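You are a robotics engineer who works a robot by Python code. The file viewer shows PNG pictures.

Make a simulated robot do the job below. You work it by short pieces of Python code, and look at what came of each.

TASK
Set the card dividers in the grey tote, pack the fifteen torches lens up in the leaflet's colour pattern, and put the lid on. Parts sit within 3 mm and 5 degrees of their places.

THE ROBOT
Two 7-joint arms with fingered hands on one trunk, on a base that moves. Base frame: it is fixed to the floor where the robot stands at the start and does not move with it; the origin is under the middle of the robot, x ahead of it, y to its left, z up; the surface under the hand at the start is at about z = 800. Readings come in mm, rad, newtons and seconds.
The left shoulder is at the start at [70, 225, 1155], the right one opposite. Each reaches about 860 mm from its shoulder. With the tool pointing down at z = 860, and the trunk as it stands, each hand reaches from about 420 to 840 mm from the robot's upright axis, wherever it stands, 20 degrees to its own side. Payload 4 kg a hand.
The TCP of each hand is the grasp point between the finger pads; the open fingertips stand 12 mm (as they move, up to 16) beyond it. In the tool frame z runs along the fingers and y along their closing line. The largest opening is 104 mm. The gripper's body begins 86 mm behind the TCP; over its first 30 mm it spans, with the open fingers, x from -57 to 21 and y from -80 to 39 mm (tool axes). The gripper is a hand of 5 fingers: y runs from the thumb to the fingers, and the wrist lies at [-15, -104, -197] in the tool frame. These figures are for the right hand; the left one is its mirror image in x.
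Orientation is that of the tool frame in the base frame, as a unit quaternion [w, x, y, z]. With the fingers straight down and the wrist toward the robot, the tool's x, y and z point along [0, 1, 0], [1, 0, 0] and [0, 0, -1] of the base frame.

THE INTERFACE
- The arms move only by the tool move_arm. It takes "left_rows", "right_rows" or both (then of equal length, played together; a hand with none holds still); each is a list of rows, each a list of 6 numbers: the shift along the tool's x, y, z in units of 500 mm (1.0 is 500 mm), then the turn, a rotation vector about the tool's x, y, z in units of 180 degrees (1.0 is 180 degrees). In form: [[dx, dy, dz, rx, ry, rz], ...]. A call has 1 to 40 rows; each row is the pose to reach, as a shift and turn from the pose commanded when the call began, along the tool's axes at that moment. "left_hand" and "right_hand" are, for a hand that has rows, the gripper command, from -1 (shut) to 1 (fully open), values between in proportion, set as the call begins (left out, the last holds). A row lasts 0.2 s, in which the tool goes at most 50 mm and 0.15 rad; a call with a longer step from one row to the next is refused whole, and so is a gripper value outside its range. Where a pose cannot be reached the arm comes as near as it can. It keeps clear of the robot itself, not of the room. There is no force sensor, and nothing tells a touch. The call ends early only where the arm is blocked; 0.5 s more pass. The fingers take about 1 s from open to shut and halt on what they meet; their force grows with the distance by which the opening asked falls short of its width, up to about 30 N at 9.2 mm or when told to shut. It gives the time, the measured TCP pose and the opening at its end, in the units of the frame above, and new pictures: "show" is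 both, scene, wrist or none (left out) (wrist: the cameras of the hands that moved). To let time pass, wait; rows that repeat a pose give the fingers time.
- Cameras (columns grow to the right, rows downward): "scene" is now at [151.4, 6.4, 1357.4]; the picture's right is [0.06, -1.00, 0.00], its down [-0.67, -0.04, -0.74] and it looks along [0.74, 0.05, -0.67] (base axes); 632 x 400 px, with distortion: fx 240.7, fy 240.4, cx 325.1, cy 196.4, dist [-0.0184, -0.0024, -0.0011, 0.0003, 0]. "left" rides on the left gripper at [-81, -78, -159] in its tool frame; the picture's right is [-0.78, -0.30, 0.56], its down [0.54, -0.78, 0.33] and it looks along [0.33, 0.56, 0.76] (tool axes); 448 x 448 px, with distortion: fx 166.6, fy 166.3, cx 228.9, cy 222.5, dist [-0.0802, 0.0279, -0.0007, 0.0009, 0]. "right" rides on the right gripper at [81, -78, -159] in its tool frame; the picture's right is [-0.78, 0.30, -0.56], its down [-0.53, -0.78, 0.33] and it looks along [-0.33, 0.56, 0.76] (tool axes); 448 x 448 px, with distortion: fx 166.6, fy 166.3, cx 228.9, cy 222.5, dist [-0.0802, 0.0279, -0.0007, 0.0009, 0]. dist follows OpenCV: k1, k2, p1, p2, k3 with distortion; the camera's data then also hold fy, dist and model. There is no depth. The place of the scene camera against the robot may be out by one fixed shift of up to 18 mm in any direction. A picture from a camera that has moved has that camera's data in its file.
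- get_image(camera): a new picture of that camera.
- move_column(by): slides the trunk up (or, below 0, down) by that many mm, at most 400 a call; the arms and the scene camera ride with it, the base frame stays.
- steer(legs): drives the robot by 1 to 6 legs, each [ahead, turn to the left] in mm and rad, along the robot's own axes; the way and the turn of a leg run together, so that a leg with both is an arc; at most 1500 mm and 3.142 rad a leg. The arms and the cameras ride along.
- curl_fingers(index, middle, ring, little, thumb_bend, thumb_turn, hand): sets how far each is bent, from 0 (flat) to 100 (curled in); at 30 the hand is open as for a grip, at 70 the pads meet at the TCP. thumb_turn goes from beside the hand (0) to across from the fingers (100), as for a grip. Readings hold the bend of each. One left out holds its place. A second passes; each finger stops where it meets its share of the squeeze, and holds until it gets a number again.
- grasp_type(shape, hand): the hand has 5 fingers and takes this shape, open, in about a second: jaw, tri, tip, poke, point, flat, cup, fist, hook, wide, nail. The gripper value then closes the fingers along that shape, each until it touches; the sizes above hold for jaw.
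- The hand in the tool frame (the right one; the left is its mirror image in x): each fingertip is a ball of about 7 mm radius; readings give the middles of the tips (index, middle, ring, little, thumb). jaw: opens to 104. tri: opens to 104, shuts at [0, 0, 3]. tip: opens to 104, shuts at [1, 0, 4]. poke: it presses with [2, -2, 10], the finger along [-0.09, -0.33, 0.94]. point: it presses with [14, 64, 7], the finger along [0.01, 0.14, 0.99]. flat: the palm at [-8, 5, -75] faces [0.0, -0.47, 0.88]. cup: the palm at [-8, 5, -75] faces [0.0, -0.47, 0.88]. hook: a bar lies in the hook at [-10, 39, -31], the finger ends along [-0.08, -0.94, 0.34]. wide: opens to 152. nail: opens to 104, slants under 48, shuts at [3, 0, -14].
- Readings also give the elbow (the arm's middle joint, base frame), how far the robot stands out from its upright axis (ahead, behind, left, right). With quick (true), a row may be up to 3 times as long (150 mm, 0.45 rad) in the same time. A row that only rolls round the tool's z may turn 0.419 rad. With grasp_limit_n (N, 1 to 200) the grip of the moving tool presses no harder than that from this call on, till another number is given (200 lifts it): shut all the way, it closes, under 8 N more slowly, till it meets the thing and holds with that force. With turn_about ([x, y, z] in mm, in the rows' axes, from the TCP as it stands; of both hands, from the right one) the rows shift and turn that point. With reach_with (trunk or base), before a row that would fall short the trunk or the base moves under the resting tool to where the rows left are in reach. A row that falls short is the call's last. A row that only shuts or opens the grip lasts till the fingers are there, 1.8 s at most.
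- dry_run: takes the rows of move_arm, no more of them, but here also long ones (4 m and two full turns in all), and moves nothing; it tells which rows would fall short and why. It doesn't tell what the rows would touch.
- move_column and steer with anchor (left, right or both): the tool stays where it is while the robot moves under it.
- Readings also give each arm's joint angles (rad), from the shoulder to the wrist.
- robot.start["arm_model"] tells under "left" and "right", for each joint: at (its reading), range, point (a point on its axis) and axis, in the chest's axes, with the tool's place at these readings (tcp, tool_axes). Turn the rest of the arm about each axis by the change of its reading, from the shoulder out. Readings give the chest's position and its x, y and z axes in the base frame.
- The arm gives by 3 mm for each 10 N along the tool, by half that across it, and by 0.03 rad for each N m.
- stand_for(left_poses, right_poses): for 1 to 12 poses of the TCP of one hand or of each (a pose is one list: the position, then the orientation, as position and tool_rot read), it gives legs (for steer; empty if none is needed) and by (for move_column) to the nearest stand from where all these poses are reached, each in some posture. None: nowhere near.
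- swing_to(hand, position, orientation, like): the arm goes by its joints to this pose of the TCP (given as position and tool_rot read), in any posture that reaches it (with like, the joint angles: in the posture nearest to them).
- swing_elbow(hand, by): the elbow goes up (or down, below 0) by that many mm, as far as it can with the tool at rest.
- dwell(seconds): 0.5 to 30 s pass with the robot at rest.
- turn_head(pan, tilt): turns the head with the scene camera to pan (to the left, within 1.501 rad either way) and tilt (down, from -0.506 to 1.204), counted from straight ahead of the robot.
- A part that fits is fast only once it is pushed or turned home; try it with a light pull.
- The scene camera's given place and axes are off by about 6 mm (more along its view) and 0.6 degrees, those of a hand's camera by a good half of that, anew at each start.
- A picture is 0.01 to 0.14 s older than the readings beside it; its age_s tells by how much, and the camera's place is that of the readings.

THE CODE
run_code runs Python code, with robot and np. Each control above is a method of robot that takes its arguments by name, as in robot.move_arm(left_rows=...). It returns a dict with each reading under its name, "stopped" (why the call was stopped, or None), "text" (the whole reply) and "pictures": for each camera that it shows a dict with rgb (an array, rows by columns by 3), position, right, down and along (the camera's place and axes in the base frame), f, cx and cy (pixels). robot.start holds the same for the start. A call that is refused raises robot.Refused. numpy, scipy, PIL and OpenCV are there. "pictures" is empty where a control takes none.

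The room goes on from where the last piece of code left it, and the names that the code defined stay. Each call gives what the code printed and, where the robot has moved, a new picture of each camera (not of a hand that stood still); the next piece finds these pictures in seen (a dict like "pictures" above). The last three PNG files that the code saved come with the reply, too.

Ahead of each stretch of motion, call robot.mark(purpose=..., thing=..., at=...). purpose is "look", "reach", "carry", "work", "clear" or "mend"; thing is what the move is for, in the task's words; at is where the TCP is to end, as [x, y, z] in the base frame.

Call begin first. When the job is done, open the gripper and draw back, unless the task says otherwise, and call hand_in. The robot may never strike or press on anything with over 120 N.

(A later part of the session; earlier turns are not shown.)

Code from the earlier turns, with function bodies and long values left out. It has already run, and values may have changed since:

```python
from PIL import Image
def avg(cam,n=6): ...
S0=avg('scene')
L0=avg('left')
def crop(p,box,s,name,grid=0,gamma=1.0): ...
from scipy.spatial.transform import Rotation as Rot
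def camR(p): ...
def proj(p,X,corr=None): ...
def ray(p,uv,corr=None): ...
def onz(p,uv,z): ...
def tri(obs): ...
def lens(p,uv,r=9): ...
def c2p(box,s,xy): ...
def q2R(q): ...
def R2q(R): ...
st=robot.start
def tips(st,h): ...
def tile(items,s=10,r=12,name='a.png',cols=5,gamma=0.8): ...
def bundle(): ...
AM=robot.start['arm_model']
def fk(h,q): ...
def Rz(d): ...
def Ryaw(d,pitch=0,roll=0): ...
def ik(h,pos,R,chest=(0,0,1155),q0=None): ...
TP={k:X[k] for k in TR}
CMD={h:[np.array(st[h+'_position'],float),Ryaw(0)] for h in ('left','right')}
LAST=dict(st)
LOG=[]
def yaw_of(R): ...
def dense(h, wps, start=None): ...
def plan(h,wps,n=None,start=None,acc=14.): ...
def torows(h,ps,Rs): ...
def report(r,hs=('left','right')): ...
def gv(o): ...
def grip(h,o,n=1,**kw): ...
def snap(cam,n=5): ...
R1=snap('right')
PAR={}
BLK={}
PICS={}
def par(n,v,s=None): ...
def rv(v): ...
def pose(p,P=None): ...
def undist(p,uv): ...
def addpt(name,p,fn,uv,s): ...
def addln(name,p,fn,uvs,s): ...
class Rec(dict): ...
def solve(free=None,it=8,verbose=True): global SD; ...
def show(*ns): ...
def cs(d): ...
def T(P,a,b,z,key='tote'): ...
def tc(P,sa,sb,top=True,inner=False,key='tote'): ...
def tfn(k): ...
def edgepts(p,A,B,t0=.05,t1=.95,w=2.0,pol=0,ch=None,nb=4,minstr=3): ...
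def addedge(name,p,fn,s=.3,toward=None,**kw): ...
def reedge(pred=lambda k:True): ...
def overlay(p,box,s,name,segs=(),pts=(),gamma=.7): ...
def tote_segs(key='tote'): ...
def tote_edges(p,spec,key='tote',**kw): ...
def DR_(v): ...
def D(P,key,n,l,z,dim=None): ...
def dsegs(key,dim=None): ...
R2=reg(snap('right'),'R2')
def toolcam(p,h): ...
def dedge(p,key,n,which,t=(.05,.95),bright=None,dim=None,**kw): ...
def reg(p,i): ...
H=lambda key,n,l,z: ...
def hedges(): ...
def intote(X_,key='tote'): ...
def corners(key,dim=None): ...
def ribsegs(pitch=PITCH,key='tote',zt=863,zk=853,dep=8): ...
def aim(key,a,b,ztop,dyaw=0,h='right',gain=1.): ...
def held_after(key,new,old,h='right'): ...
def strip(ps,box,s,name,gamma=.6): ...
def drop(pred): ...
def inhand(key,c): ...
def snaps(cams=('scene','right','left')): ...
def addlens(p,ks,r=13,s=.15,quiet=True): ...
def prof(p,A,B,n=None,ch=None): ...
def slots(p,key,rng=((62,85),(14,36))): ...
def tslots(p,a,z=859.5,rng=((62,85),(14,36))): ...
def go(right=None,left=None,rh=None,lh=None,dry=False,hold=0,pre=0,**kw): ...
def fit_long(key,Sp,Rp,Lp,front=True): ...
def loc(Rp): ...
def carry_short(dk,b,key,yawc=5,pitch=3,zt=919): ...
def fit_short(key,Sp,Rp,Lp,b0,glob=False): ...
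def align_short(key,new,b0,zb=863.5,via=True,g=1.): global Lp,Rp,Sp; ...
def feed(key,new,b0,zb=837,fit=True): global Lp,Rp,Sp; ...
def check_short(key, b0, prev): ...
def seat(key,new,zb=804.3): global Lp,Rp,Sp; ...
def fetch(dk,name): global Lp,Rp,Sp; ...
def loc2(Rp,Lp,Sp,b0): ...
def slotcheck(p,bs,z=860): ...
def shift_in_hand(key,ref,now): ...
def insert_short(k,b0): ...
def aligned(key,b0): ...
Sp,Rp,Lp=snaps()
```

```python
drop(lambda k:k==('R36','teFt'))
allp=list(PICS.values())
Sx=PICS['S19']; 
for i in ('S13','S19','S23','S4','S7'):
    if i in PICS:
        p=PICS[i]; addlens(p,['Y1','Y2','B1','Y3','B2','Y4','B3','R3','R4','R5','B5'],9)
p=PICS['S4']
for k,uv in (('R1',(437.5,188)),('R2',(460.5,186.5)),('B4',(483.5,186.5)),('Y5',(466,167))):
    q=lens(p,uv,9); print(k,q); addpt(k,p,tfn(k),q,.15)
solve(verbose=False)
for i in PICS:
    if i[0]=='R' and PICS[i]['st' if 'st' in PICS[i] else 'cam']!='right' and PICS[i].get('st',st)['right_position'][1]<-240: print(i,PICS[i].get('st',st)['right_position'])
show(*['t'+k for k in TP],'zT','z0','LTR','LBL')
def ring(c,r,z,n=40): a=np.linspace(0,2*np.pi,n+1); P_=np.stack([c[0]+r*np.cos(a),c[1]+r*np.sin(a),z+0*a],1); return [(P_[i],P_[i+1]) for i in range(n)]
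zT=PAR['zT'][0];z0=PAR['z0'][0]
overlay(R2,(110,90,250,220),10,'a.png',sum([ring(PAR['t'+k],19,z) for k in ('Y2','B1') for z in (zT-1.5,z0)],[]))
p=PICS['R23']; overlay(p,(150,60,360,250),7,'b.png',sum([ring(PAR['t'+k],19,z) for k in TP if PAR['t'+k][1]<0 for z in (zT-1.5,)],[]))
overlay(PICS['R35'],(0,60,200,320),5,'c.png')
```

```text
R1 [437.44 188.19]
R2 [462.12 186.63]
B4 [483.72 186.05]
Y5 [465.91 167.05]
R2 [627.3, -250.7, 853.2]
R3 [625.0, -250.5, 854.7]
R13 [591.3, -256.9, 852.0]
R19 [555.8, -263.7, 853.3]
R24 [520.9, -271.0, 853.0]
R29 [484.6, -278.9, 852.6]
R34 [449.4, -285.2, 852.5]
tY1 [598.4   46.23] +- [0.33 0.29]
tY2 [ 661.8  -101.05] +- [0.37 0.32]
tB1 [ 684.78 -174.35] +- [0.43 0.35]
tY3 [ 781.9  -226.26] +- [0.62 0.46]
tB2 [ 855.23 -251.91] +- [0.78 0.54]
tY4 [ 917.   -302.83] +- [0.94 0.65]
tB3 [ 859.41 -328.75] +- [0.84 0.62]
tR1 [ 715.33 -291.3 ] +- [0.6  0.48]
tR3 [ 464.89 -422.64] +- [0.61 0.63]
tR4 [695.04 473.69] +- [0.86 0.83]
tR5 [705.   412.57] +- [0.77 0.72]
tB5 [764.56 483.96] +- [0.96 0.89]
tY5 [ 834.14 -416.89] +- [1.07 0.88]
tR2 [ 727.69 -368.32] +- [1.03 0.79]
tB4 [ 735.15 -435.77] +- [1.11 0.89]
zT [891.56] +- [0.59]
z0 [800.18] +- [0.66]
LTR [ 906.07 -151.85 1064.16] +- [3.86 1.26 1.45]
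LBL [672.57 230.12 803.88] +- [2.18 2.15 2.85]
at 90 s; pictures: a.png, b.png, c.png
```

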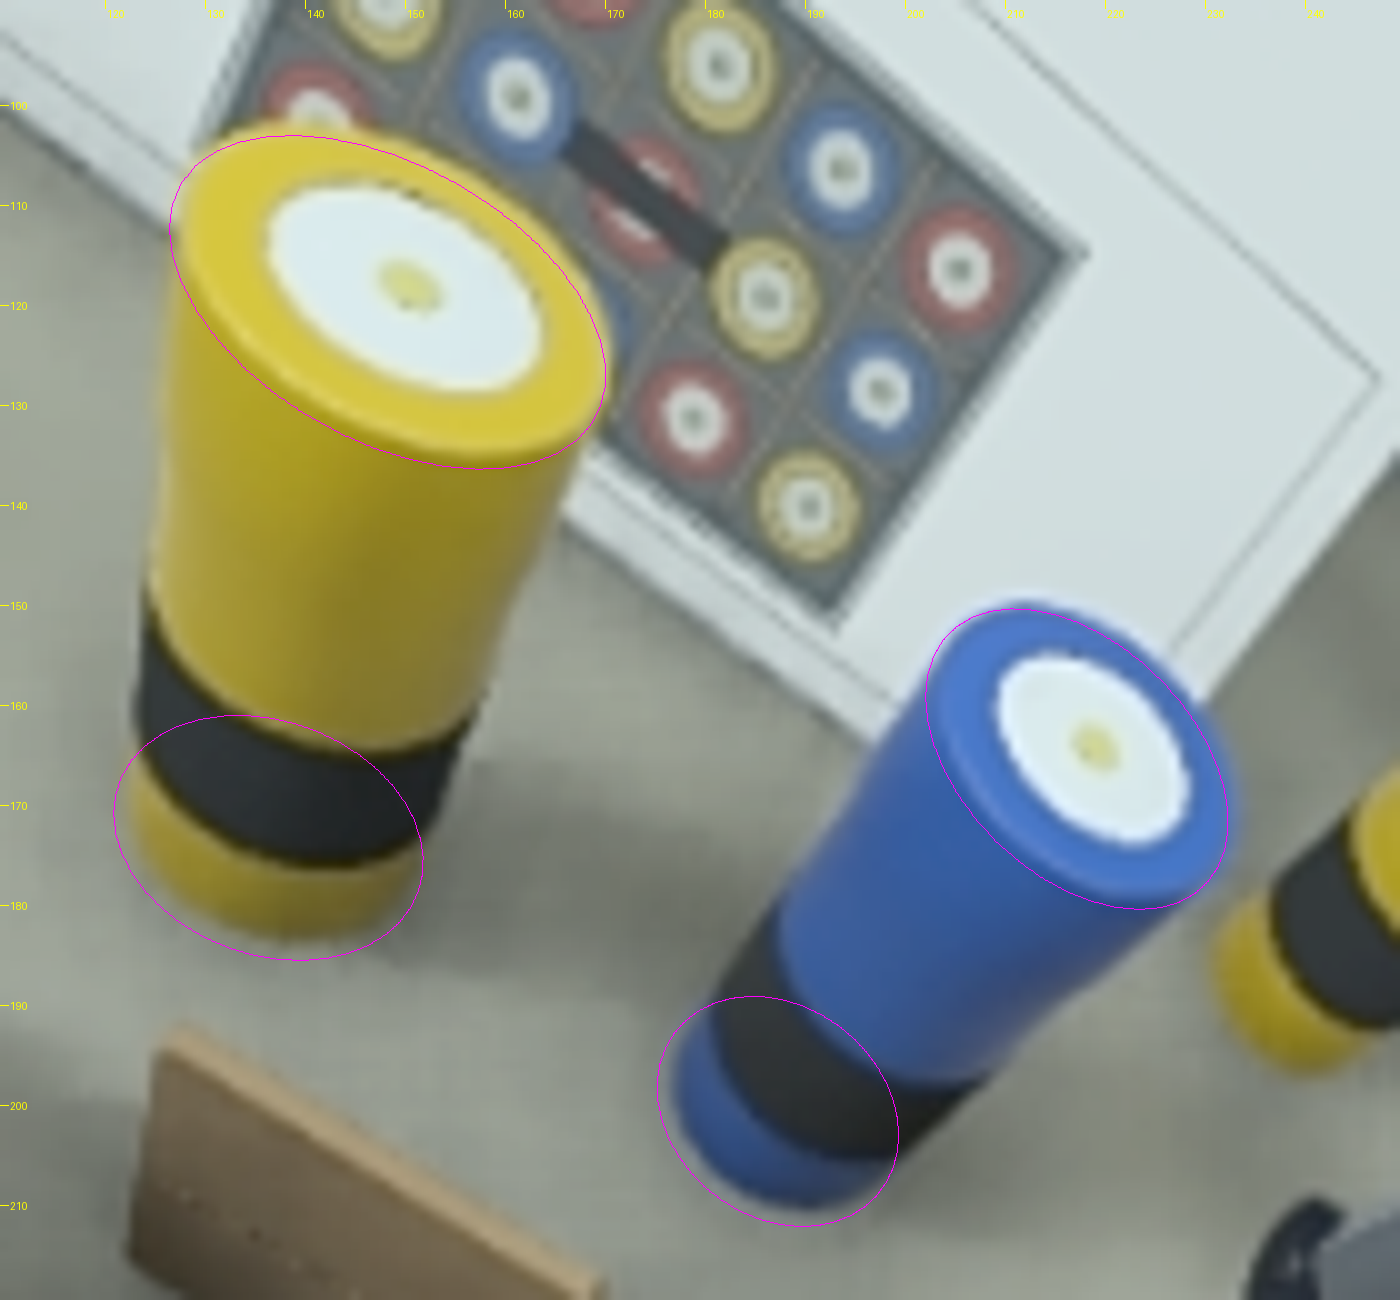

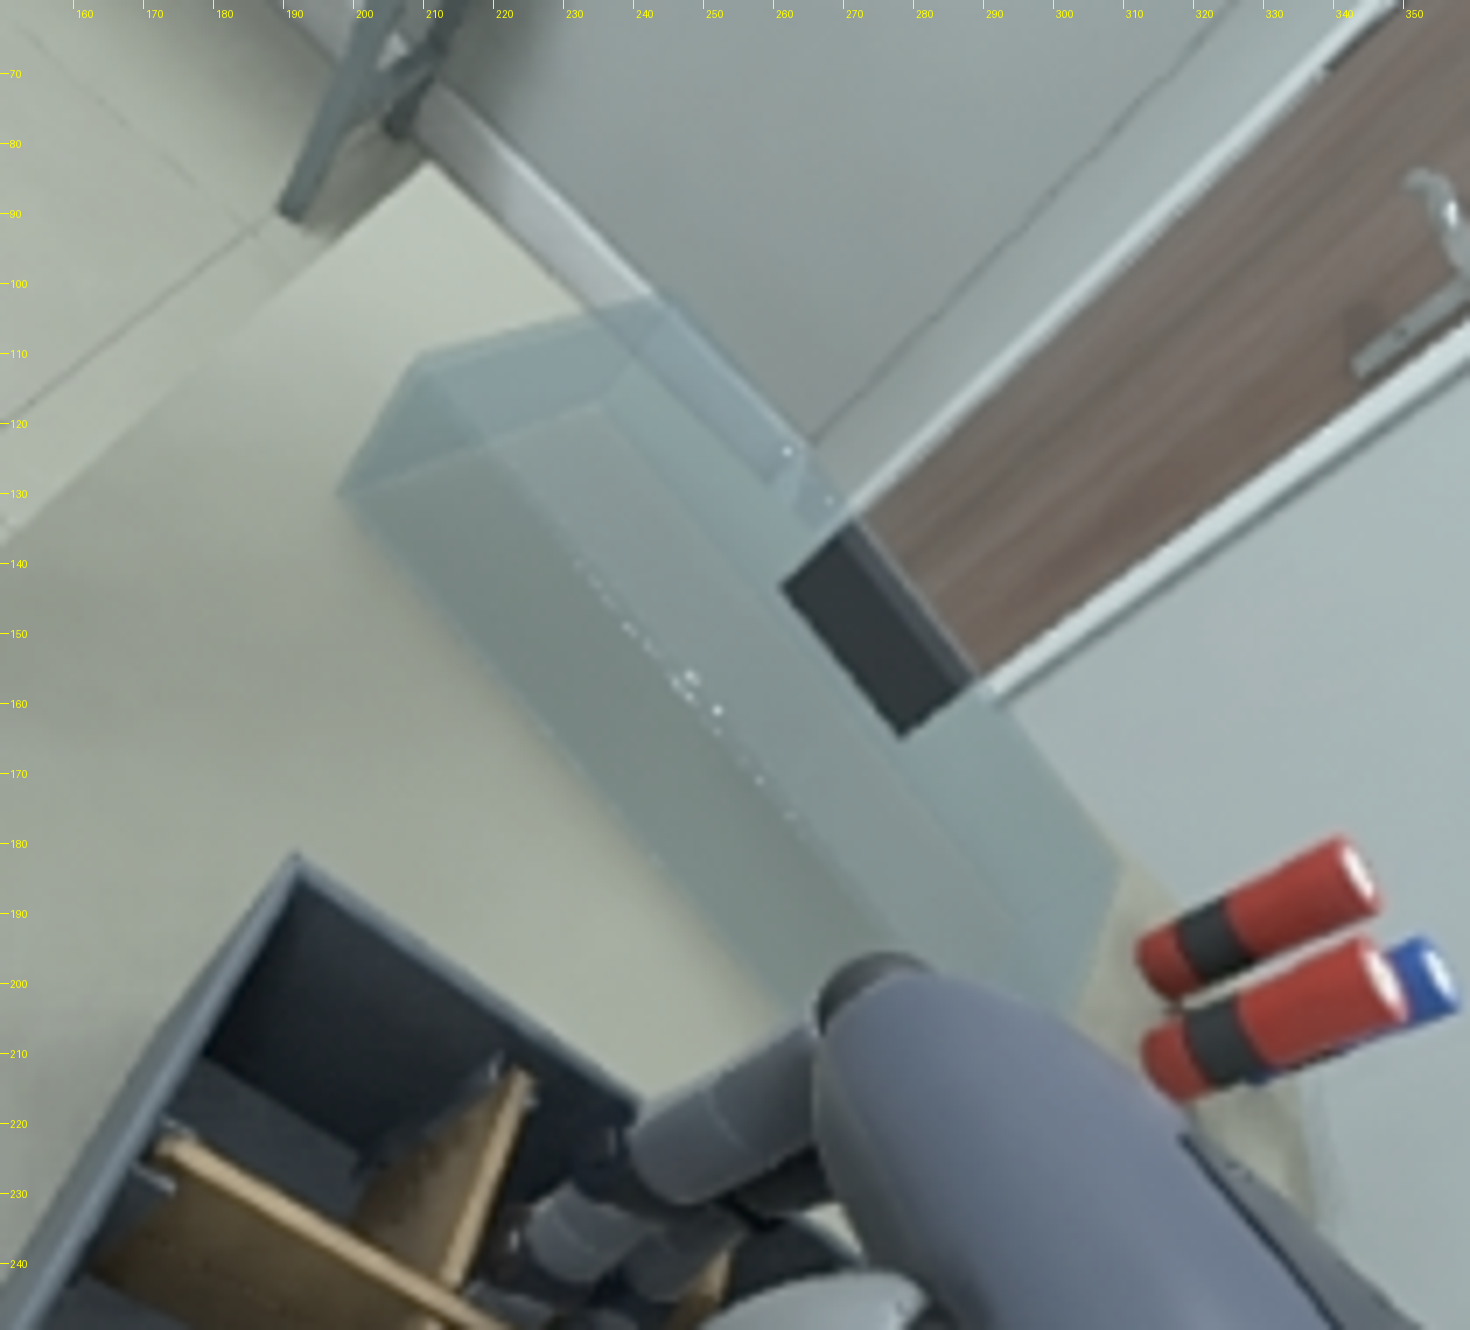

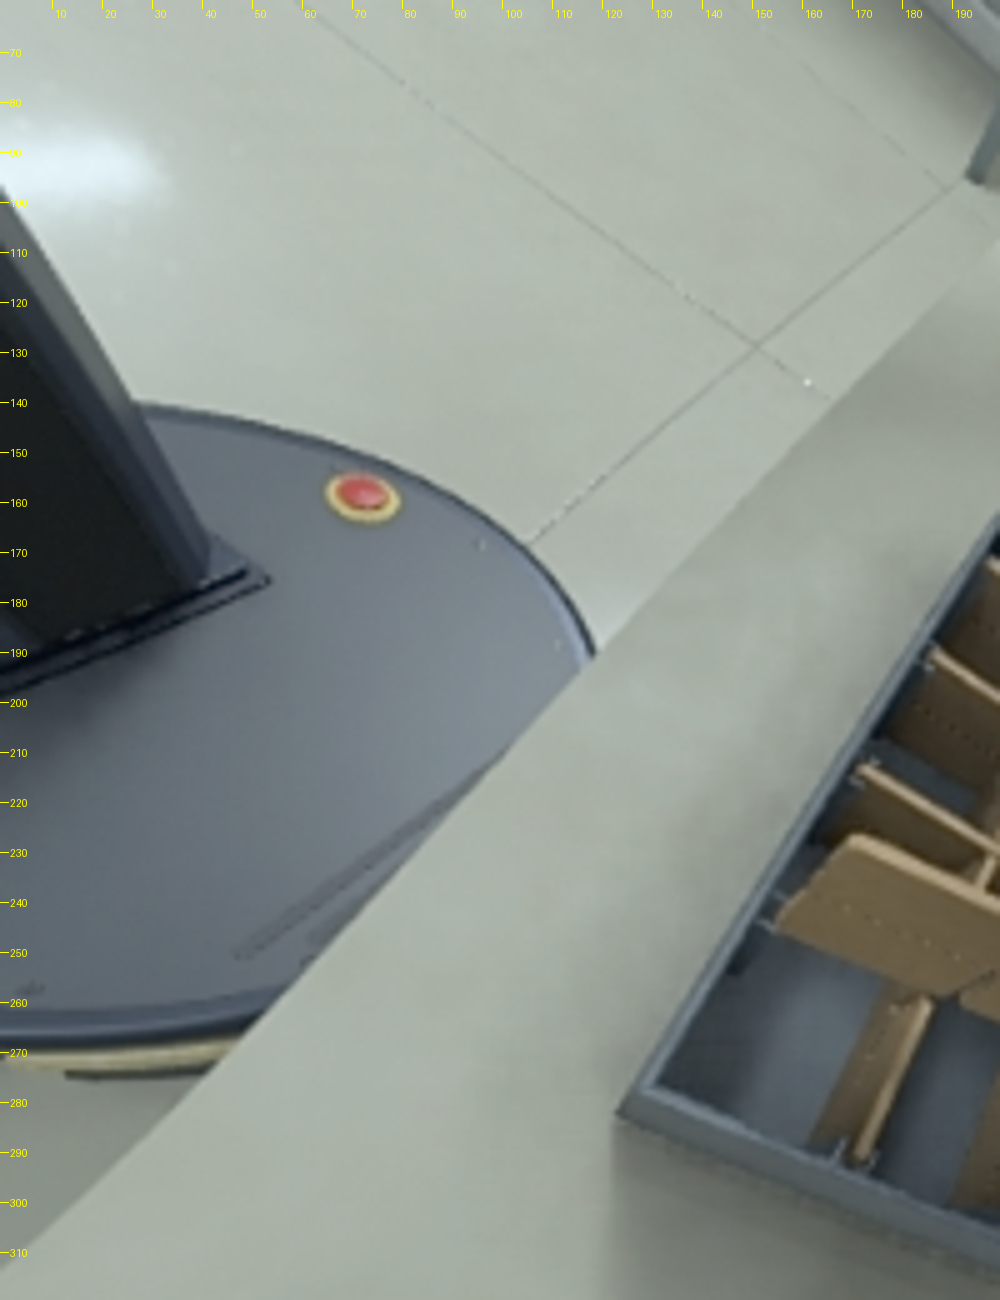

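```python
for i in ('R19','R24','R29','R34'): addlens(PICS[i],['Y2','B1','Y3','B2','Y4','B3','R1','R2','B4','Y5'],9,.3)
solve(verbose=False); show(*['t'+k for k in TP],'zT','tote')
print('legs',onz(S0,(233,390),0),onz(S0,(434,364),0),'table',[onz(S0,uv,800) for uv in ((108,353),(559,301))])
PT=49.0
def cell(r,c,z=0): return T(PAR,(1-r)*PT,(2-c)*PT,z)
def tpos(k,z=886): return np.array([*PAR['t'+k],z])
def ikm(h,pos,R,chest):
    best=(1e9,None)
    for q0 in (LAST[h+'_joint angles'],AM[h]['at'],LOG[1][0]['right_joint angles'] if h=='right' else AM[h]['at']):
        e,q=ik(h,np.array(pos),R,np.array(chest),q0)
        if e<best[0]: best=(e,q)
        if e<.5: break
    return best[0]
for bx,cz in ((100,1155),(115,1155),(115,1200),(115,1100),(125,1230)):
    ch=(bx,0,cz); print('stand',ch)
    for k,ys in (('Y4',(-10,0,10)),('B3',(10,30)),('B2',(10,30,55)),('Y5',(0,10,30))): print('  ',k,[(y,round(ikm('right',tpos(k),Ryaw(y),ch)),round(ikm('right',tpos(k,992),Ryaw(y),ch))) for y in ys])
    for (r_,c_,y) in ((0,4,10),(0,3,10),(1,4,55),(1,3,55),(2,4,55),(2,3,55),(2,2,55),(2,1,55)): print('   cell',r_,c_,y,round(ikm('right',cell(r_,c_,889),Ryaw(y),ch)),round(ikm('right',cell(r_,c_,995),Ryaw(y),ch)),end=';')
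    for (r_,c_,y) in ((0,0,10),(0,1,10),(1,0,-35),(2,0,-35),(2,0,-60)): print('   L cell',r_,c_,y,round(ikm('left',cell(r_,c_,889),Ryaw(y),ch)),round(ikm('left',cell(r_,c_,995),Ryaw(y),ch)),end=';')
    print()
ps=[list(tpos('Y4'))+R2q(Ryaw(0)),list(cell(2,4,889))+R2q(Ryaw(55)),list(cell(2,4,995))+R2q(Ryaw(55))]
print(robot.stand_for(right_poses=[[float(x) for x in p] for p in ps])['text'])
print(robot.stand_for(right_poses=[[float(x) for x in p] for p in ps[:1]])['text'])
```

```text
tY1 [598.39  46.23] +- [0.33 0.29]
tY2 [ 661.79 -101.05] +- [0.37 0.32]
tB1 [ 684.76 -174.33] +- [0.43 0.35]
tY3 [ 781.82 -226.19] +- [0.62 0.46]
tB2 [ 855.15 -251.84] +- [0.77 0.55]
tY4 [ 916.87 -302.75] +- [0.94 0.65]
tB3 [ 859.31 -328.68] +- [0.83 0.62]
tR1 [ 715.25 -291.23] +- [0.6  0.48]
tR3 [ 464.92 -422.63] +- [0.61 0.63]
tR4 [695.   473.67] +- [0.86 0.84]
tR5 [704.96 412.55] +- [0.77 0.72]
tB5 [764.51 483.93] +- [0.96 0.9 ]
tY5 [ 834.38 -417.13] +- [1.02 0.81]
tR2 [ 727.67 -368.34] +- [0.83 0.65]
tB4 [ 735.4 -436. ] +- [0.91 0.79]
zT [891.56] +- [0.59]
tote [488.68  -3.6    9.69] +- [0.26 0.25 0.07]
legs [308.23 438.42   0.  ] [ 476.95 -487.81    0.  ] table [array([243.91, 462.04, 800.  ]), array([ 424.11, -528.25,  800.  ])]
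stand (100, 0, 1155)
   Y4 [(-10, 7, 5), (0, 10, 7), (10, 16, 13)]
   B3 [(10, 0, 0), (30, 0, 0)]
   B2 [(10, 0, 0), (30, 0, 0), (55, 10, 7)]
   Y5 [(0, 0, 0), (10, 0, 0), (30, 0, 0)]
   cell 0 4 10 0 0;   cell 0 3 10 0 0;   cell 1 4 55 0 0;   cell 1 3 55 0 0;   cell 2 4 55 0 2;   cell 2 3 55 0 1;   cell 2 2 55 0 0;   cell 2 1 55 0 0;   L cell 0 0 10 0 0;   L cell 0 1 10 0 0;   L cell 1 0 -35 2 8;   L cell 2 0 -35 38 42;   L cell 2 0 -60 13 19;
stand (115, 0, 1155)
   Y4 [(-10, 0, 0), (0, 0, 0), (10, 4, 1)]
   B3 [(10, 0, 0), (30, 0, 0)]
   B2 [(10, 0, 0), (30, 0, 0), (55, 0, 0)]
   Y5 [(0, 0, 0), (10, 0, 0), (30, 0, 0)]
   cell 0 4 10 0 0;   cell 0 3 10 0 0;   cell 1 4 55 0 0;   cell 1 3 55 0 0;   cell 2 4 55 8 14;   cell 2 3 55 7 12;   cell 2 2 55 0 2;   cell 2 1 55 0 0;   L cell 0 0 10 0 0;   L cell 0 1 10 0 0;   L cell 1 0 -35 14 19;   L cell 2 0 -35 50 53;   L cell 2 0 -60 25 30;
stand (115, 0, 1200)
   Y4 [(-10, 0, 0), (0, 3, 0), (10, 9, 0)]
   B3 [(10, 0, 0), (30, 0, 0)]
   B2 [(10, 0, 0), (30, 0, 0), (55, 3, 0)]
   Y5 [(0, 0, 0), (10, 0, 0), (30, 0, 0)]
   cell 0 4 10 0 0;   cell 0 3 10 0 0;   cell 1 4 55 0 0;   cell 1 3 55 0 0;   cell 2 4 55 0 16;   cell 2 3 55 0 15;   cell 2 2 55 0 5;   cell 2 1 55 0 0;   L cell 0 0 10 0 0;   L cell 0 1 10 0 0;   L cell 1 0 -35 0 22;   L cell 2 0 -35 33 57;   L cell 2 0 -60 10 33;
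stand (115, 0, 1100)
   Y4 [(-10, 0, 0), (0, 0, 0), (10, 0, 5)]
   B3 [(10, 0, 0), (30, 0, 0)]
   B2 [(10, 0, 0), (30, 0, 0), (55, 0, 0)]
   Y5 [(0, 0, 0), (10, 0, 0), (30, 0, 0)]
   cell 0 4 10 0 0;   cell 0 3 10 0 0;   cell 1 4 55 0 0;   cell 1 3 55 0 0;   cell 2 4 55 16 1;   cell 2 3 55 14 0;   cell 2 2 55 5 0;   cell 2 1 55 0 0;   L cell 0 0 10 0 0;   L cell 0 1 10 0 0;   L cell 1 0 -35 22 6;   L cell 2 0 -35 57 38;   L cell 2 0 -60 33 17;
stand (125, 0, 1230)
   Y4 [(-10, 0, 0), (0, 0, 0), (10, 6, 0)]
   B3 [(10, 0, 0), (30, 0, 0)]
   B2 [(10, 0, 0), (30, 0, 0), (55, 0, 0)]
   Y5 [(0, 0, 0), (10, 0, 0), (30, 0, 0)]
   cell 0 4 10 0 0;   cell 0 3 10 0 0;   cell 1 4 55 0 0;   cell 1 3 55 0 0;   cell 2 4 55 0 22;   cell 2 3 55 0 20;   cell 2 2 55 0 10;   cell 2 1 55 0 0;   L cell 0 0 10 0 0;   L cell 0 1 10 0 0;   L cell 1 0 -35 0 28;   L cell 2 0 -35 24 63;   L cell 2 0 -60 3 39;
legs: [[0.0, -0.785], [318.2, 0.0], [0.0, 0.785]]
by: 0.0
legs: [[300.0, 0.0]]
by: 0.0
at 90 s; pictures: scene
```

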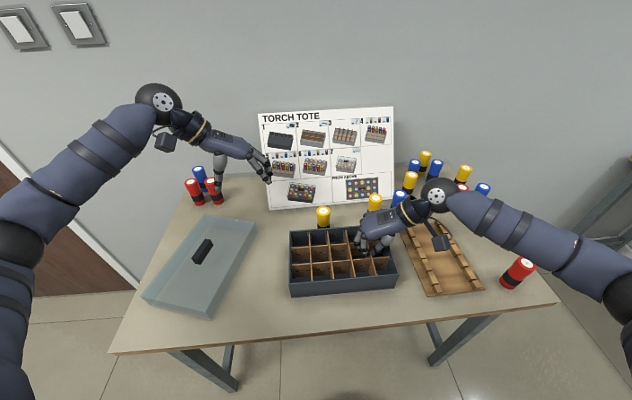

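```python
def dry(h,poses):
    r=robot.dry_run(**{h+'_rows':torows(h,[np.array(p[0],float) for p in poses],[p[1] for p in poses])}); return r['text'].split('\n')
for bx in (95,110,125,140):
    o=np.array([bx,0,0]); t=dry('right',[((600,-250,990),Ryaw(20)),(tpos('Y4',990)-o,Ryaw(-5)),(tpos('Y4',886)-o,Ryaw(-5))]); print(bx,'Y4',t[0][:300])
for bx in (110,130):
    o=np.array([bx,0,0])
    for (r_,c_,y) in ((0,4,10),(0,3,10),(1,4,55),(1,3,55),(2,4,55)):
        t=dry('right',[((600,-250,990),Ryaw(20)),(cell(r_,c_,995)-o,Ryaw(y)),(cell(r_,c_,889)-o,Ryaw(y))]); print(bx,r_,c_,t[0][:250])
for k,y in (('Y3',10),('Y3',55),('B4',10),('B4',55),('R2',55)):
    t=dry('right',[((600,-250,990),Ryaw(20)),(tpos(k,990),Ryaw(y)),(tpos(k,886),Ryaw(y))]); print(k,y,t[0][:200])
for k,y in (('B5',10),('B5',30),('R5',10),('R4',-35),('R5',-35)):
    t=dry('left',[(tpos(k,990),Ryaw(y)),(tpos(k,886),Ryaw(y))]); print(k,y,t[0][:200])
```

```text
95 Y4 right hand would fall short: row 2, 3 (row 2: the arm is stretched; short by 15.0 mm and 0.035 rad; no clear posture reaches the last pose from here; it does with the base 100.0 mm ahead and 0.0 to the left; it does with the tool turned by [-0.052, -0.524, 0.0] rad about the base axes; with reach_wi
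110 Y4 every row is in reach
125 Y4 every row is in reach
140 Y4 every row is in reach
110 0 4 every row is in reach
110 0 3 every row is in reach
110 1 4 every row is in reach
110 1 3 every row is in reach
110 2 4 right hand would fall short: row 3 (row 3: joint 4 at its end (1 is at the shoulder); short by 106.0 mm and 0.0 rad; another posture of the arm reaches the last pose; with reach_with the robot looks for a place from which the rows are in reach)
130 0 4 every row is in reach
130 0 3 every row is in reach
130 1 4 every row is in reach
130 1 3 every row is in reach
130 2 4 right hand would fall short: row 2, 3 (row 2: joint 4 at its end (1 is at the shoulder); short by 34.0 mm and 0.07 rad; the last pose is in reach with the trunk moved by 50.0 mm; with reach_with the robot looks for a place from which the rows are in 
Y3 10 every row is in reach
Y3 55 right hand would fall short: row 2, 3 (row 2: the arm is stretched; short by 25.0 mm and 0.087 rad; no clear posture reaches the last pose from here; it does with the base 100.0 mm ahead and 0.0 to th
B4 10 every row is in reach
B4 55 right hand would fall short: row 2, 3 (row 2: the arm is stretched; short by 42.0 mm and 0.105 rad; no clear posture reaches the last pose from here; it does with the base 200.0 mm ahead and 0.0 to th
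R2 55 right hand would fall short: row 2, 3 (row 2: the arm is stretched; short by 12.0 mm and 0.035 rad; no clear posture reaches the last pose from here; it does with the base 100.0 mm ahead and 0.0 to th
B5 10 left hand would fall short: row 2 (row 2: the arm is stretched; short by 34.0 mm and 0.0 rad; the last pose is in reach with the trunk moved by -50.0 mm; with reach_with the robot looks for a place fr
B5 30 every row is in reach
R5 10 every row is in reach
R4 -35 every row is in reach
R5 -35 every row is in reach
at 90 s; pictures: scene
```

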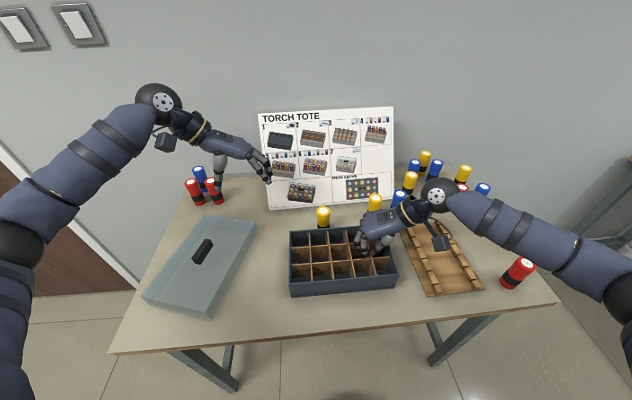

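```python
c=CMD['right']; g=tpos('Y1',885.5)
wp=[(c[0]+[0,0,70],c[1],22,25),(tpos('Y1',930),Ryaw(12),0,40)]
assert 'every row is in reach' in go(right=wp,dry=True)['text']
robot.mark(purpose='reach',thing='yellow torch',at=g.round().tolist())
r=go(right=wp,rh=gv(18),pre=1)
r=robot.grasp_type(shape='tip',hand='right'); report(r,['right']); print(r['right_bend'],r['right_fingertips'])
r=go(right=[(tpos('Y1',908),Ryaw(12),0,12)],rh=gv(50)); print(r['right_bend'],r['right_fingertips'])
Sp,Rp,Lp=snaps()
crop(Rp,(120,150,320,330),7,'a.png',10,.7); crop(Lp,(170,90,330,240),8,'b.png',10,.7);crop(Sp,(275,150,410,305),8,'c.png',10,.7)
```

```text
17 rows every row is in reach
17 rows
right t 94.4 pos [599.5, 45.9, 930.0] yaw 12.18 err [ 1.11 -0.33  0.  ] [0.07 0.09 0.18] open 17.5
right t 95.3 pos [599.5, 45.5, 930.0] yaw 12.34 err [ 1.11 -0.73  0.  ] [-0.    0.    0.34] open 97.9
[31.0, 92.0, 95.0, 96.0, 34.0, 98.0] [[2.5, 58.1, 3.0], [-9.0, -2.8, -45.2], [-24.7, -7.2, -55.6], [-36.2, -8.4, -62.5], [-0.3, -59.3, 1.9]]
3 rows
right t 96.5 pos [597.6, 46.5, 907.8] yaw 12.34 err [-0.79  0.27 -0.2 ] [ 0.09 -0.07  0.34] open 54.3
[49.0, 93.0, 95.0, 96.0, 48.0, 100.0] [[-0.4, 33.1, 3.9], [-9.2, -2.3, -47.6], [-24.7, -7.2, -55.6], [-36.2, -8.4, -62.5], [-0.2, -33.5, 2.9]]
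at 96 s; pictures: scene, right, a.png, b.png, c.png
```

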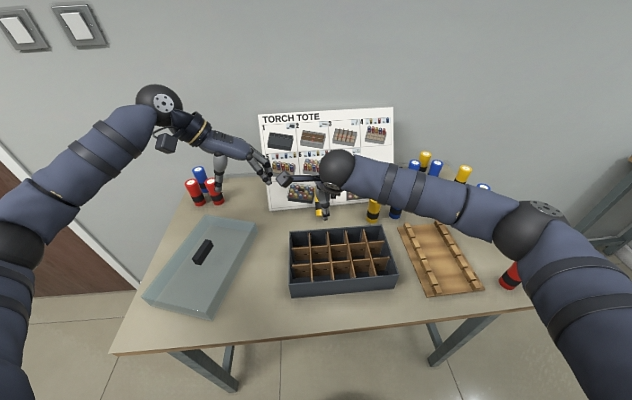

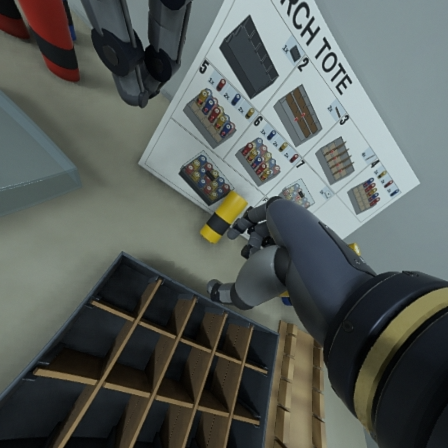

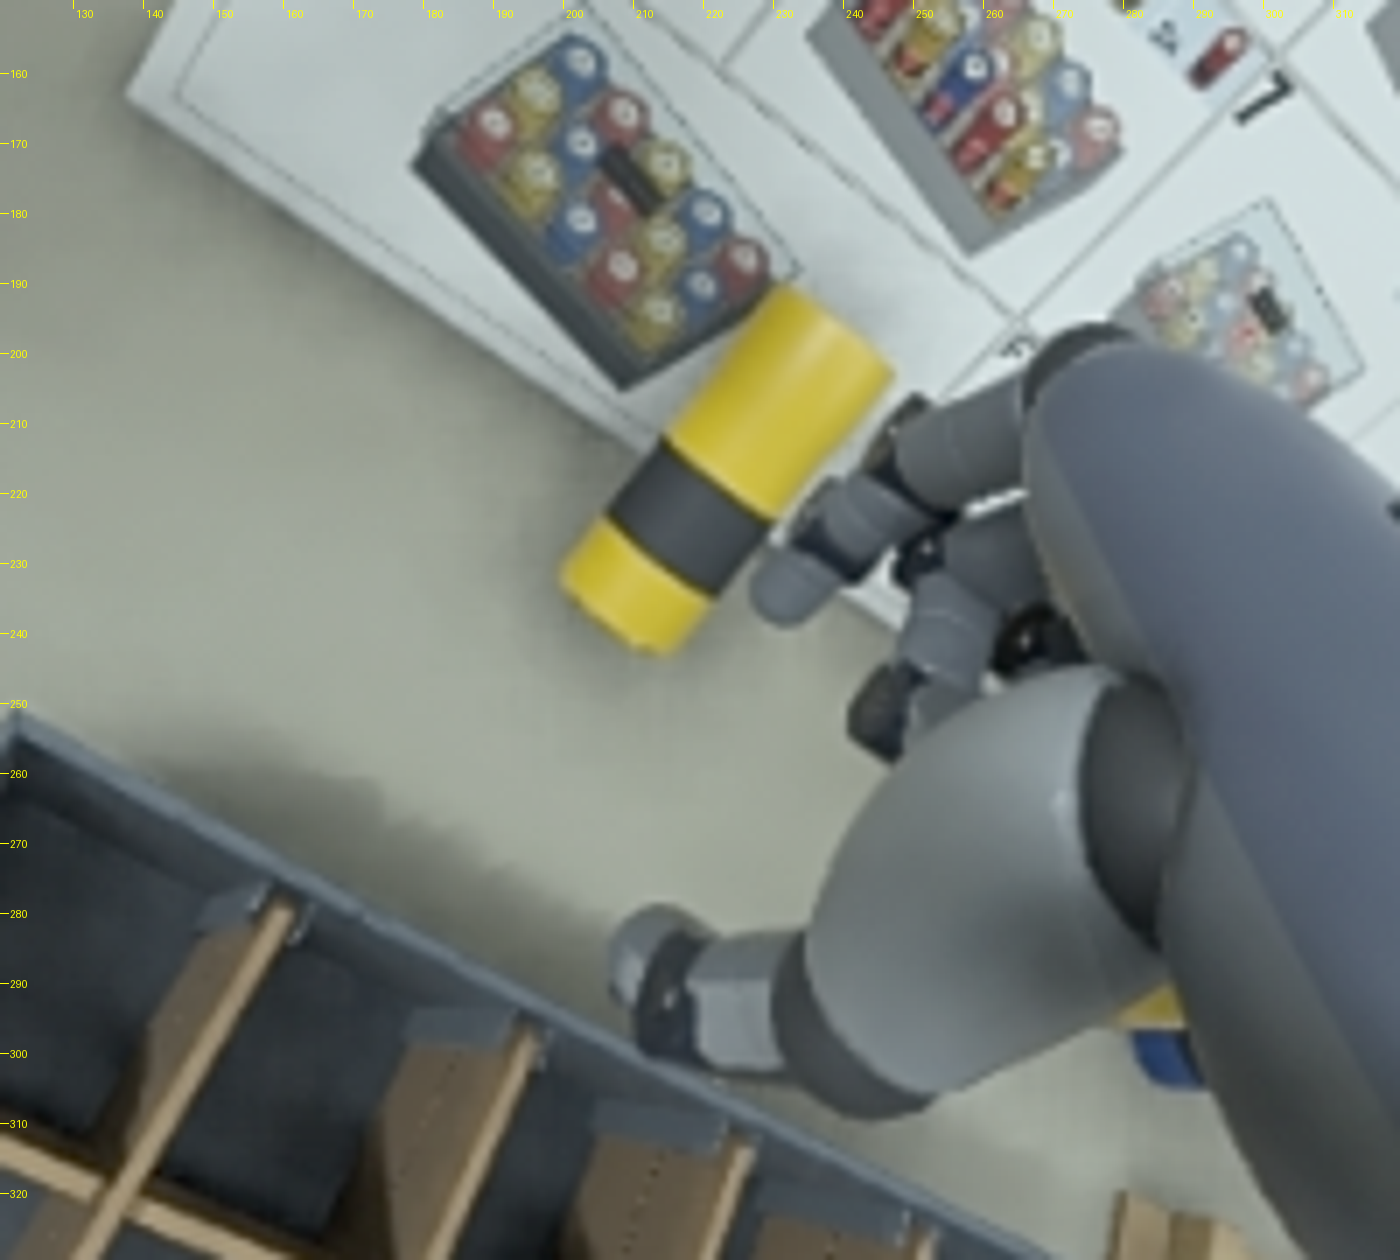

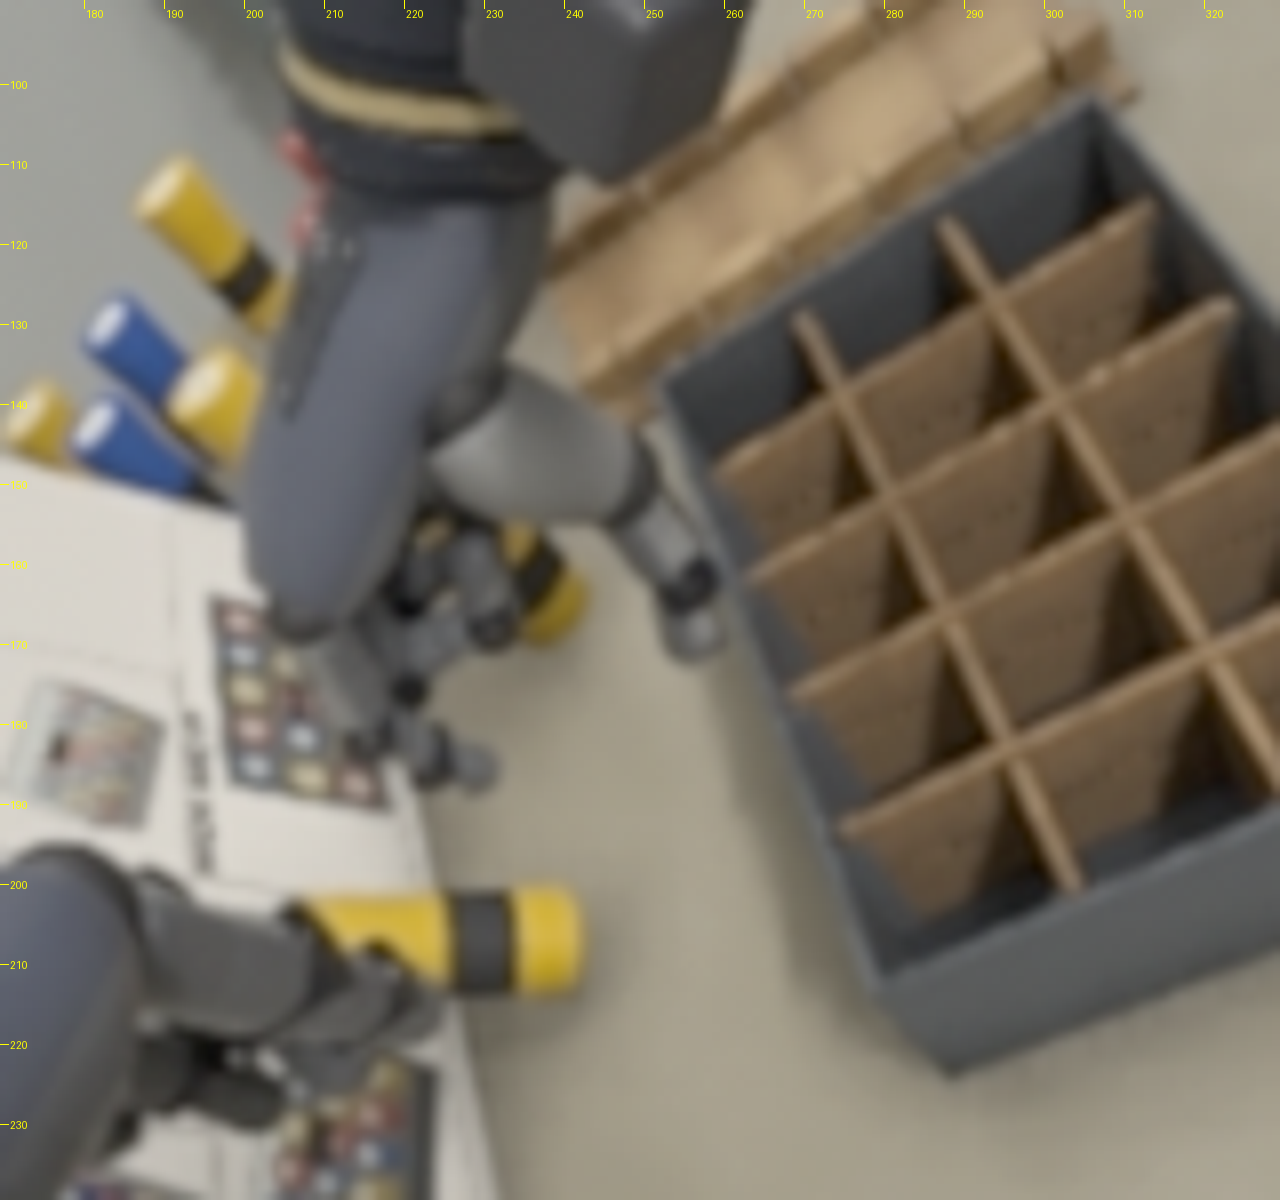

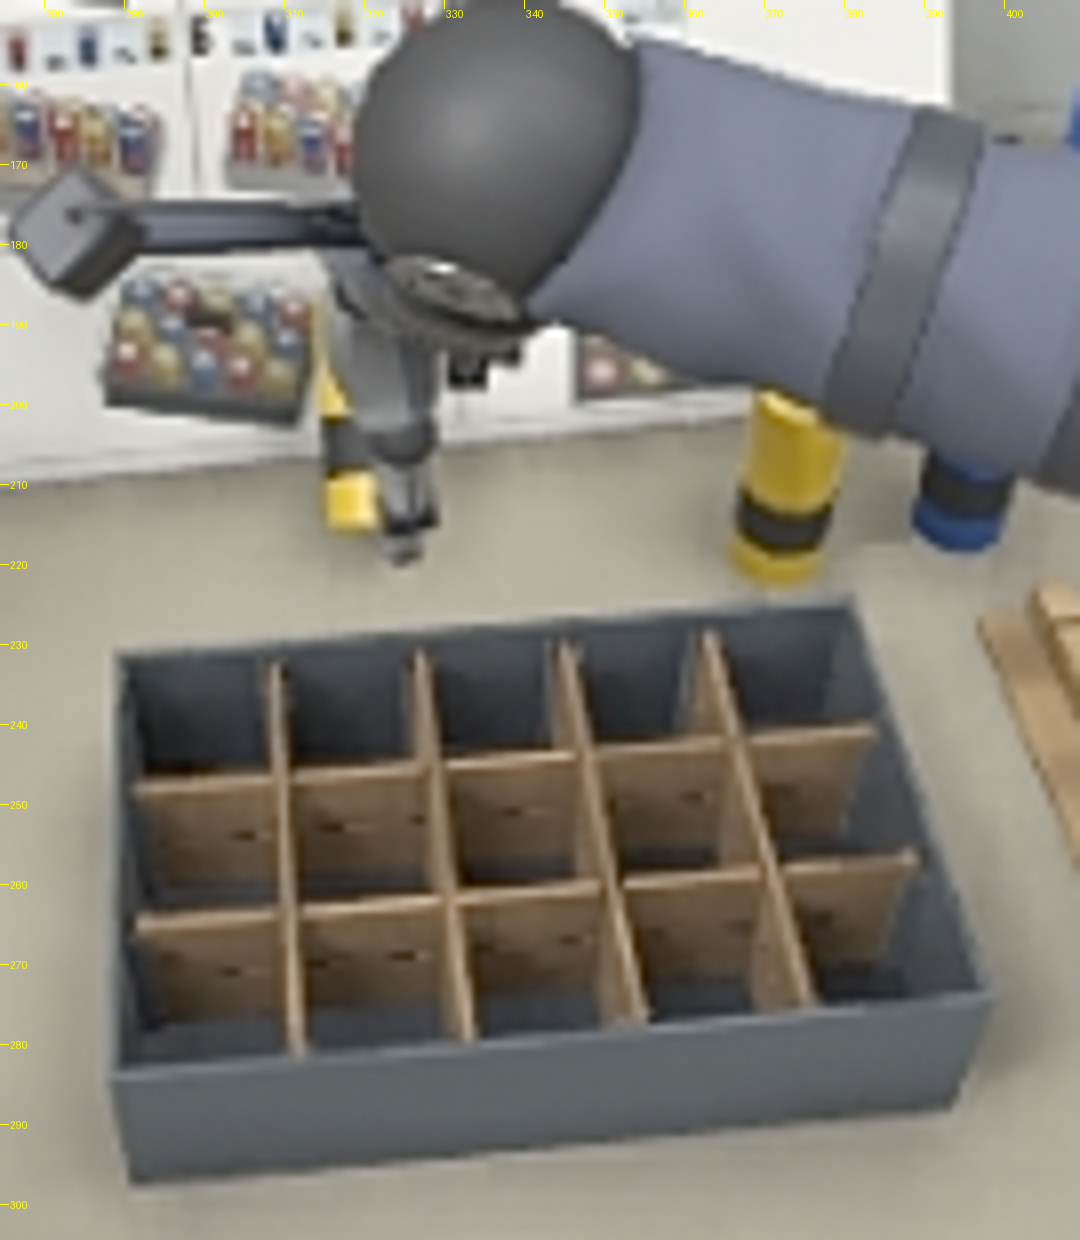

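```python
tote_edges(Rp,'Bt Bi',t0=.02,t1=.7);tote_edges(Rp,'Lt Li',t0=.05,t1=.6);addlens(Lp,['R5','B5'],16);tote_edges(Lp,'Ft Lb');addlens(Sp,['Y4','B3','R4','R5','B5'],9);tote_edges(Sp,'Fb Lt Rt')
solve(free=['p_'+p['id'] for p in (Sp,Rp,Lp)]); show('p_'+Rp['id'])
bb=(120,150)
base=tri([(Rp,c2p(bb,7,(612,615))),(Lp,c2p((170,90),8,(575,942))),(Sp,c2p((275,150),8,(352,527)))]); print('base',base)
band=tri([(Rp,c2p(bb,7,(690,515))),(Lp,c2p((170,90),8,(483,942))),(Sp,c2p((275,150),8,(350,445)))]); print('band',band)
print('leaflet',proj(Sp,PAR['LBL']),proj(Rp,PAR['LBL']),proj(Rp,PAR['LTR']),proj(Sp,PAR['LTR']))
c0=LOG[-3][1]['right']; print(c0[0]); ps,Rs=plan('right',[(c0[0]+[0,0,70],c0[1],22,25),(tpos('Y1',930),Ryaw(12),0,40)],start=c0); print(ps)
for rr,c in LOG[-3:]: print(rr['t'],rr['right_joint angles'],rr['chest position'],rr['right_elbow'])
print(LOG[-2][0]['text'])
for nm,a,b in (('PIPm',(918,555),(408,690)),('DIPm',(878,715),(492,625)),('ix',(785,590),(472,770))):
    X_=tri([(Rp,c2p(bb,7,a)),(Lp,c2p((170,90),8,b))]); print(nm,CMD['right'][1].T@(X_-CMD['right'][0]))
```

```text
cost 10 n 50
p_R39 [ 0.22  0.22  0.04 -0.03  0.02  0.01] +- [0.54 0.39 0.69 0.1  0.1  0.09]
base [648.31  62.01 821.06]
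band [670.52  65.24 842.95]
leaflet [268.69 210.54] [137.21 163.41] [418.86 182.25] [392.77 106.15]
[500.15 -76.97 850.92]
[[500.15 -76.97 860.45]
 [500.15 -76.97 882.24]
 [500.71 -76.28 906.92]
 [506.9  -68.51 919.58]
 [511.87 -62.28 921.87]
 [519.79 -52.35 922.73]
 [527.91 -42.16 923.48]
 [536.04 -31.97 924.23]
 [544.16 -21.77 924.99]
 [552.29 -11.58 925.74]
 [560.42  -1.39 926.49]
 [568.54   8.8  927.24]
 [576.67  18.99 927.99]
 [584.79  29.18 928.74]
 [592.02  38.25 929.41]
 [596.55  43.93 929.83]
 [598.39  46.23 930.  ]]
89.7 [1.11, 0.717, -1.285, 1.662, 1.752, -1.03, -0.883] [0.4, -0.6, 1155.6] [308.2, -428.8, 1043.1]
94.4 [1.368, 0.225, -1.389, 1.527, 0.803, -1.375, 1.08] [0.4, -0.4, 1155.4] [391.1, -279.6, 1093.3]
96.5 [1.339, 0.227, -1.422, 1.52, 0.771, -1.335, 1.1] [-0.5, 0.8, 1159.3] [388.9, -280.7, 1086.0]
t: 94.4
left_position: [570.5, 236.6, 998.1]
left_tool_rot: [0.003, 0.985, 0.175, 0.0]
left_opening: 103.7
left_shape: jaw
left_bend: [30.0, 30.0, 30.0, 30.0, 30.0, 97.0]
left_fingertips: [[-6.6, 58.0, 3.1], [11.4, 59.2, 3.4], [28.2, 59.7, -0.3], [43.1, 57.8, -19.4], [-0.6, -58.3, 1.1]]
left_joint angles: [1.26, 0.885, -0.969, 1.511, 1.747, -1.396, -0.66]
left_elbow: [284.5, 469.1, 1098.8]
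right_position: [599.5, 45.9, 930.0]
right_tool_rot: [-0.001, 0.628, 0.778, 0.0]
right_opening: 17.5
right_shape: tri
right_bend: [63.0, 63.0, 95.0, 96.0, 63.0, 100.0]
right_fingertips: [[9.0, 15.8, 4.5], [-8.1, 15.9, 4.2], [-24.7, -7.2, -55.6], [-36.2, -8.4, -62.5], [-0.1, -16.9, 3.1]]
right_joint angles: [1.368, 0.225, -1.389, 1.527, 0.803, -1.375, 1.08]
right_elbow: [391.1, -279.6, 1093.3]
right joints allow a turn about the tool's z of: [1.571, -1.92]
trunk travel left (down, up): [-650.0, 290.0]
robot x, y, heading: [-2.8, 1.9, 0.002]
stands out: [656.0, 270.0, 548.0, 345.0]
chest position: [0.4, -0.4, 1155.4]
chest axes: [[1.0, 0.0, -0.0002], [0.0, 1.0, -0.0003], [0.0002, 0.0003, 1.0]]
head pan, tilt: [0.063, 0.733]
PIPm [ -3.52  30.93 -30.62]
DIPm [ -4.19   2.47 -31.9 ]
ix [-0.37 33.91  3.25]
at 96 s; pictures: none, as the robot has not moved
```

```python
HT=91.4
def axis(v): return np.array([np.cos(np.radians(v[4]))*np.cos(np.radians(v[3])),np.cos(np.radians(v[4]))*np.sin(np.radians(v[3])),np.sin(np.radians(v[4]))])
par('fall',[645,61,812,8,45])
F=lambda s:(lambda P:P['fall'][:3]+s*axis(P['fall']))
addpt('fb',Rp,F(0),c2p(bb,7,(613,618)),.7);addpt('fh',Rp,F(HT),c2p(bb,7,(840,327)),.4)
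addln('fl',Lp,lambda P:(F(0)(P),F(HT)(P)),[c2p((170,90),8,(560,941)),c2p((170,90),8,(450,944))],.4)
addln('fl',Sp,lambda P:(F(0)(P),F(HT)(P)),[c2p((275,150),8,(352,510))],.5)
BLK[('x','fz')]=(lambda P:P['fall'][2]-800.2-16.5*np.cos(np.radians(P['fall'][4])),.7)
solve(free=['fall']);show('fall'); ax=axis(PAR['fall']); B0=PAR['fall'][:3].copy(); print('head',B0+HT*ax)
def cyl(B,ax,ss=((0,17),(45,17),(HT,19.2))):
    u=np.cross(ax,[0,1,.01]);u/=np.linalg.norm(u);v=np.cross(ax,u);out=[]
    for s,r in ss:
        a=np.linspace(0,2*np.pi,25);Q=B+s*ax+r*(np.outer(np.cos(a),u)+np.outer(np.sin(a),v)); out+=[(Q[i],Q[i+1]) for i in range(24)]
    return out
overlay(Rp,(185,175,265,255),10,'a.png',cyl(B0,ax));overlay(Lp,(185,180,265,240),10,'b.png',cyl(B0,ax))
# leaflet plane
LBR=tri([(L0,(346.5,136)),(R1,(209,187))]); print('LBR guess',LBR,onz(L0,(346.5,136),804))
LB,LT_,LR=PAR['LBL'],PAR['LTR'],onz(L0,(346.5,136),804); nL=np.cross(LR-LB,LT_-LR); nL/=np.linalg.norm(nL); nL*=-np.sign(nL[0]); print(nL,'head dist',(B0+HT*ax-LB)@nL)
yw=PAR['fall'][3]+90
def Rlean(yaw,th): return Rot.from_rotvec(-np.radians(th)*(Rz(yaw)@[1,0,0])).as_matrix()@Ryaw(yaw)
for th in (0,10,20):
    Rg=Rlean(yw,th); g=B0+(HT-16)*ax-3.5*Rg[:,2]
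    pts=np.array([[-51,35,-38],[-51,0,-45],[-58,30,-70],[-58,-30,-129],[-33,35,-24],[-33,0,-28],[-17,35,-22],[-8,42,0],[-8,-42,5],[0,34,11]])
    print(th,g,Rg[:,2],np.round((g+pts@Rg.T-LB)@nL,0))
    print(dry('right',[(g+[-40,0,70],Rg),(g,Rg),(g+[-40,0,120],Rg),(cell(0,2,990),Rlean(99.7,th+45)),(cell(0,2,882),Rlean(99.7,th+45))])[0][:300])
```

```text
cost 7 n 8
  big ('S39', 'fl') [-2.67]
fall [655.44  56.6  812.68   9.41  42.5 ] +- [1.45 0.95 1.41 2.66 5.94]
head [721.91  67.62 874.43]
LBR guess [ 749.3  -174.27  824.59] [ 760.17 -183.03  804.  ]
[-0.85 -0.18  0.5 ] head dist 22.400929090303624
0 [710.27  65.69 867.12] [ 0.  0. -1.] [ 2.  7. 12. 44. 11. 14. 24. 20. 21. 22.]
right hand would fall short: row 1, 2, 3 (row 1: the arm is stretched; short by 7.0 mm and 0.122 rad; another posture of the arm reaches the last pose; with reach_with the robot looks for a place from which the rows are in reach)
10 [709.68  65.59 867.07] [ 0.17  0.03 -0.98] [13. 19. 29. 69. 18. 22. 29. 22. 22. 21.]
right hand would fall short: row 2, 3 (row 2: the arm is stretched; short by 49.0 mm and 0.0 rad; another posture of the arm reaches the last pose; with reach_with the robot looks for a place from which the rows are in reach)
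20 [709.09  65.5  866.91] [ 0.34  0.06 -0.94] [25. 31. 45. 92. 26. 30. 34. 23. 23. 20.]
every row is in reach
at 96 s; pictures: scene, a.png, b.png
```

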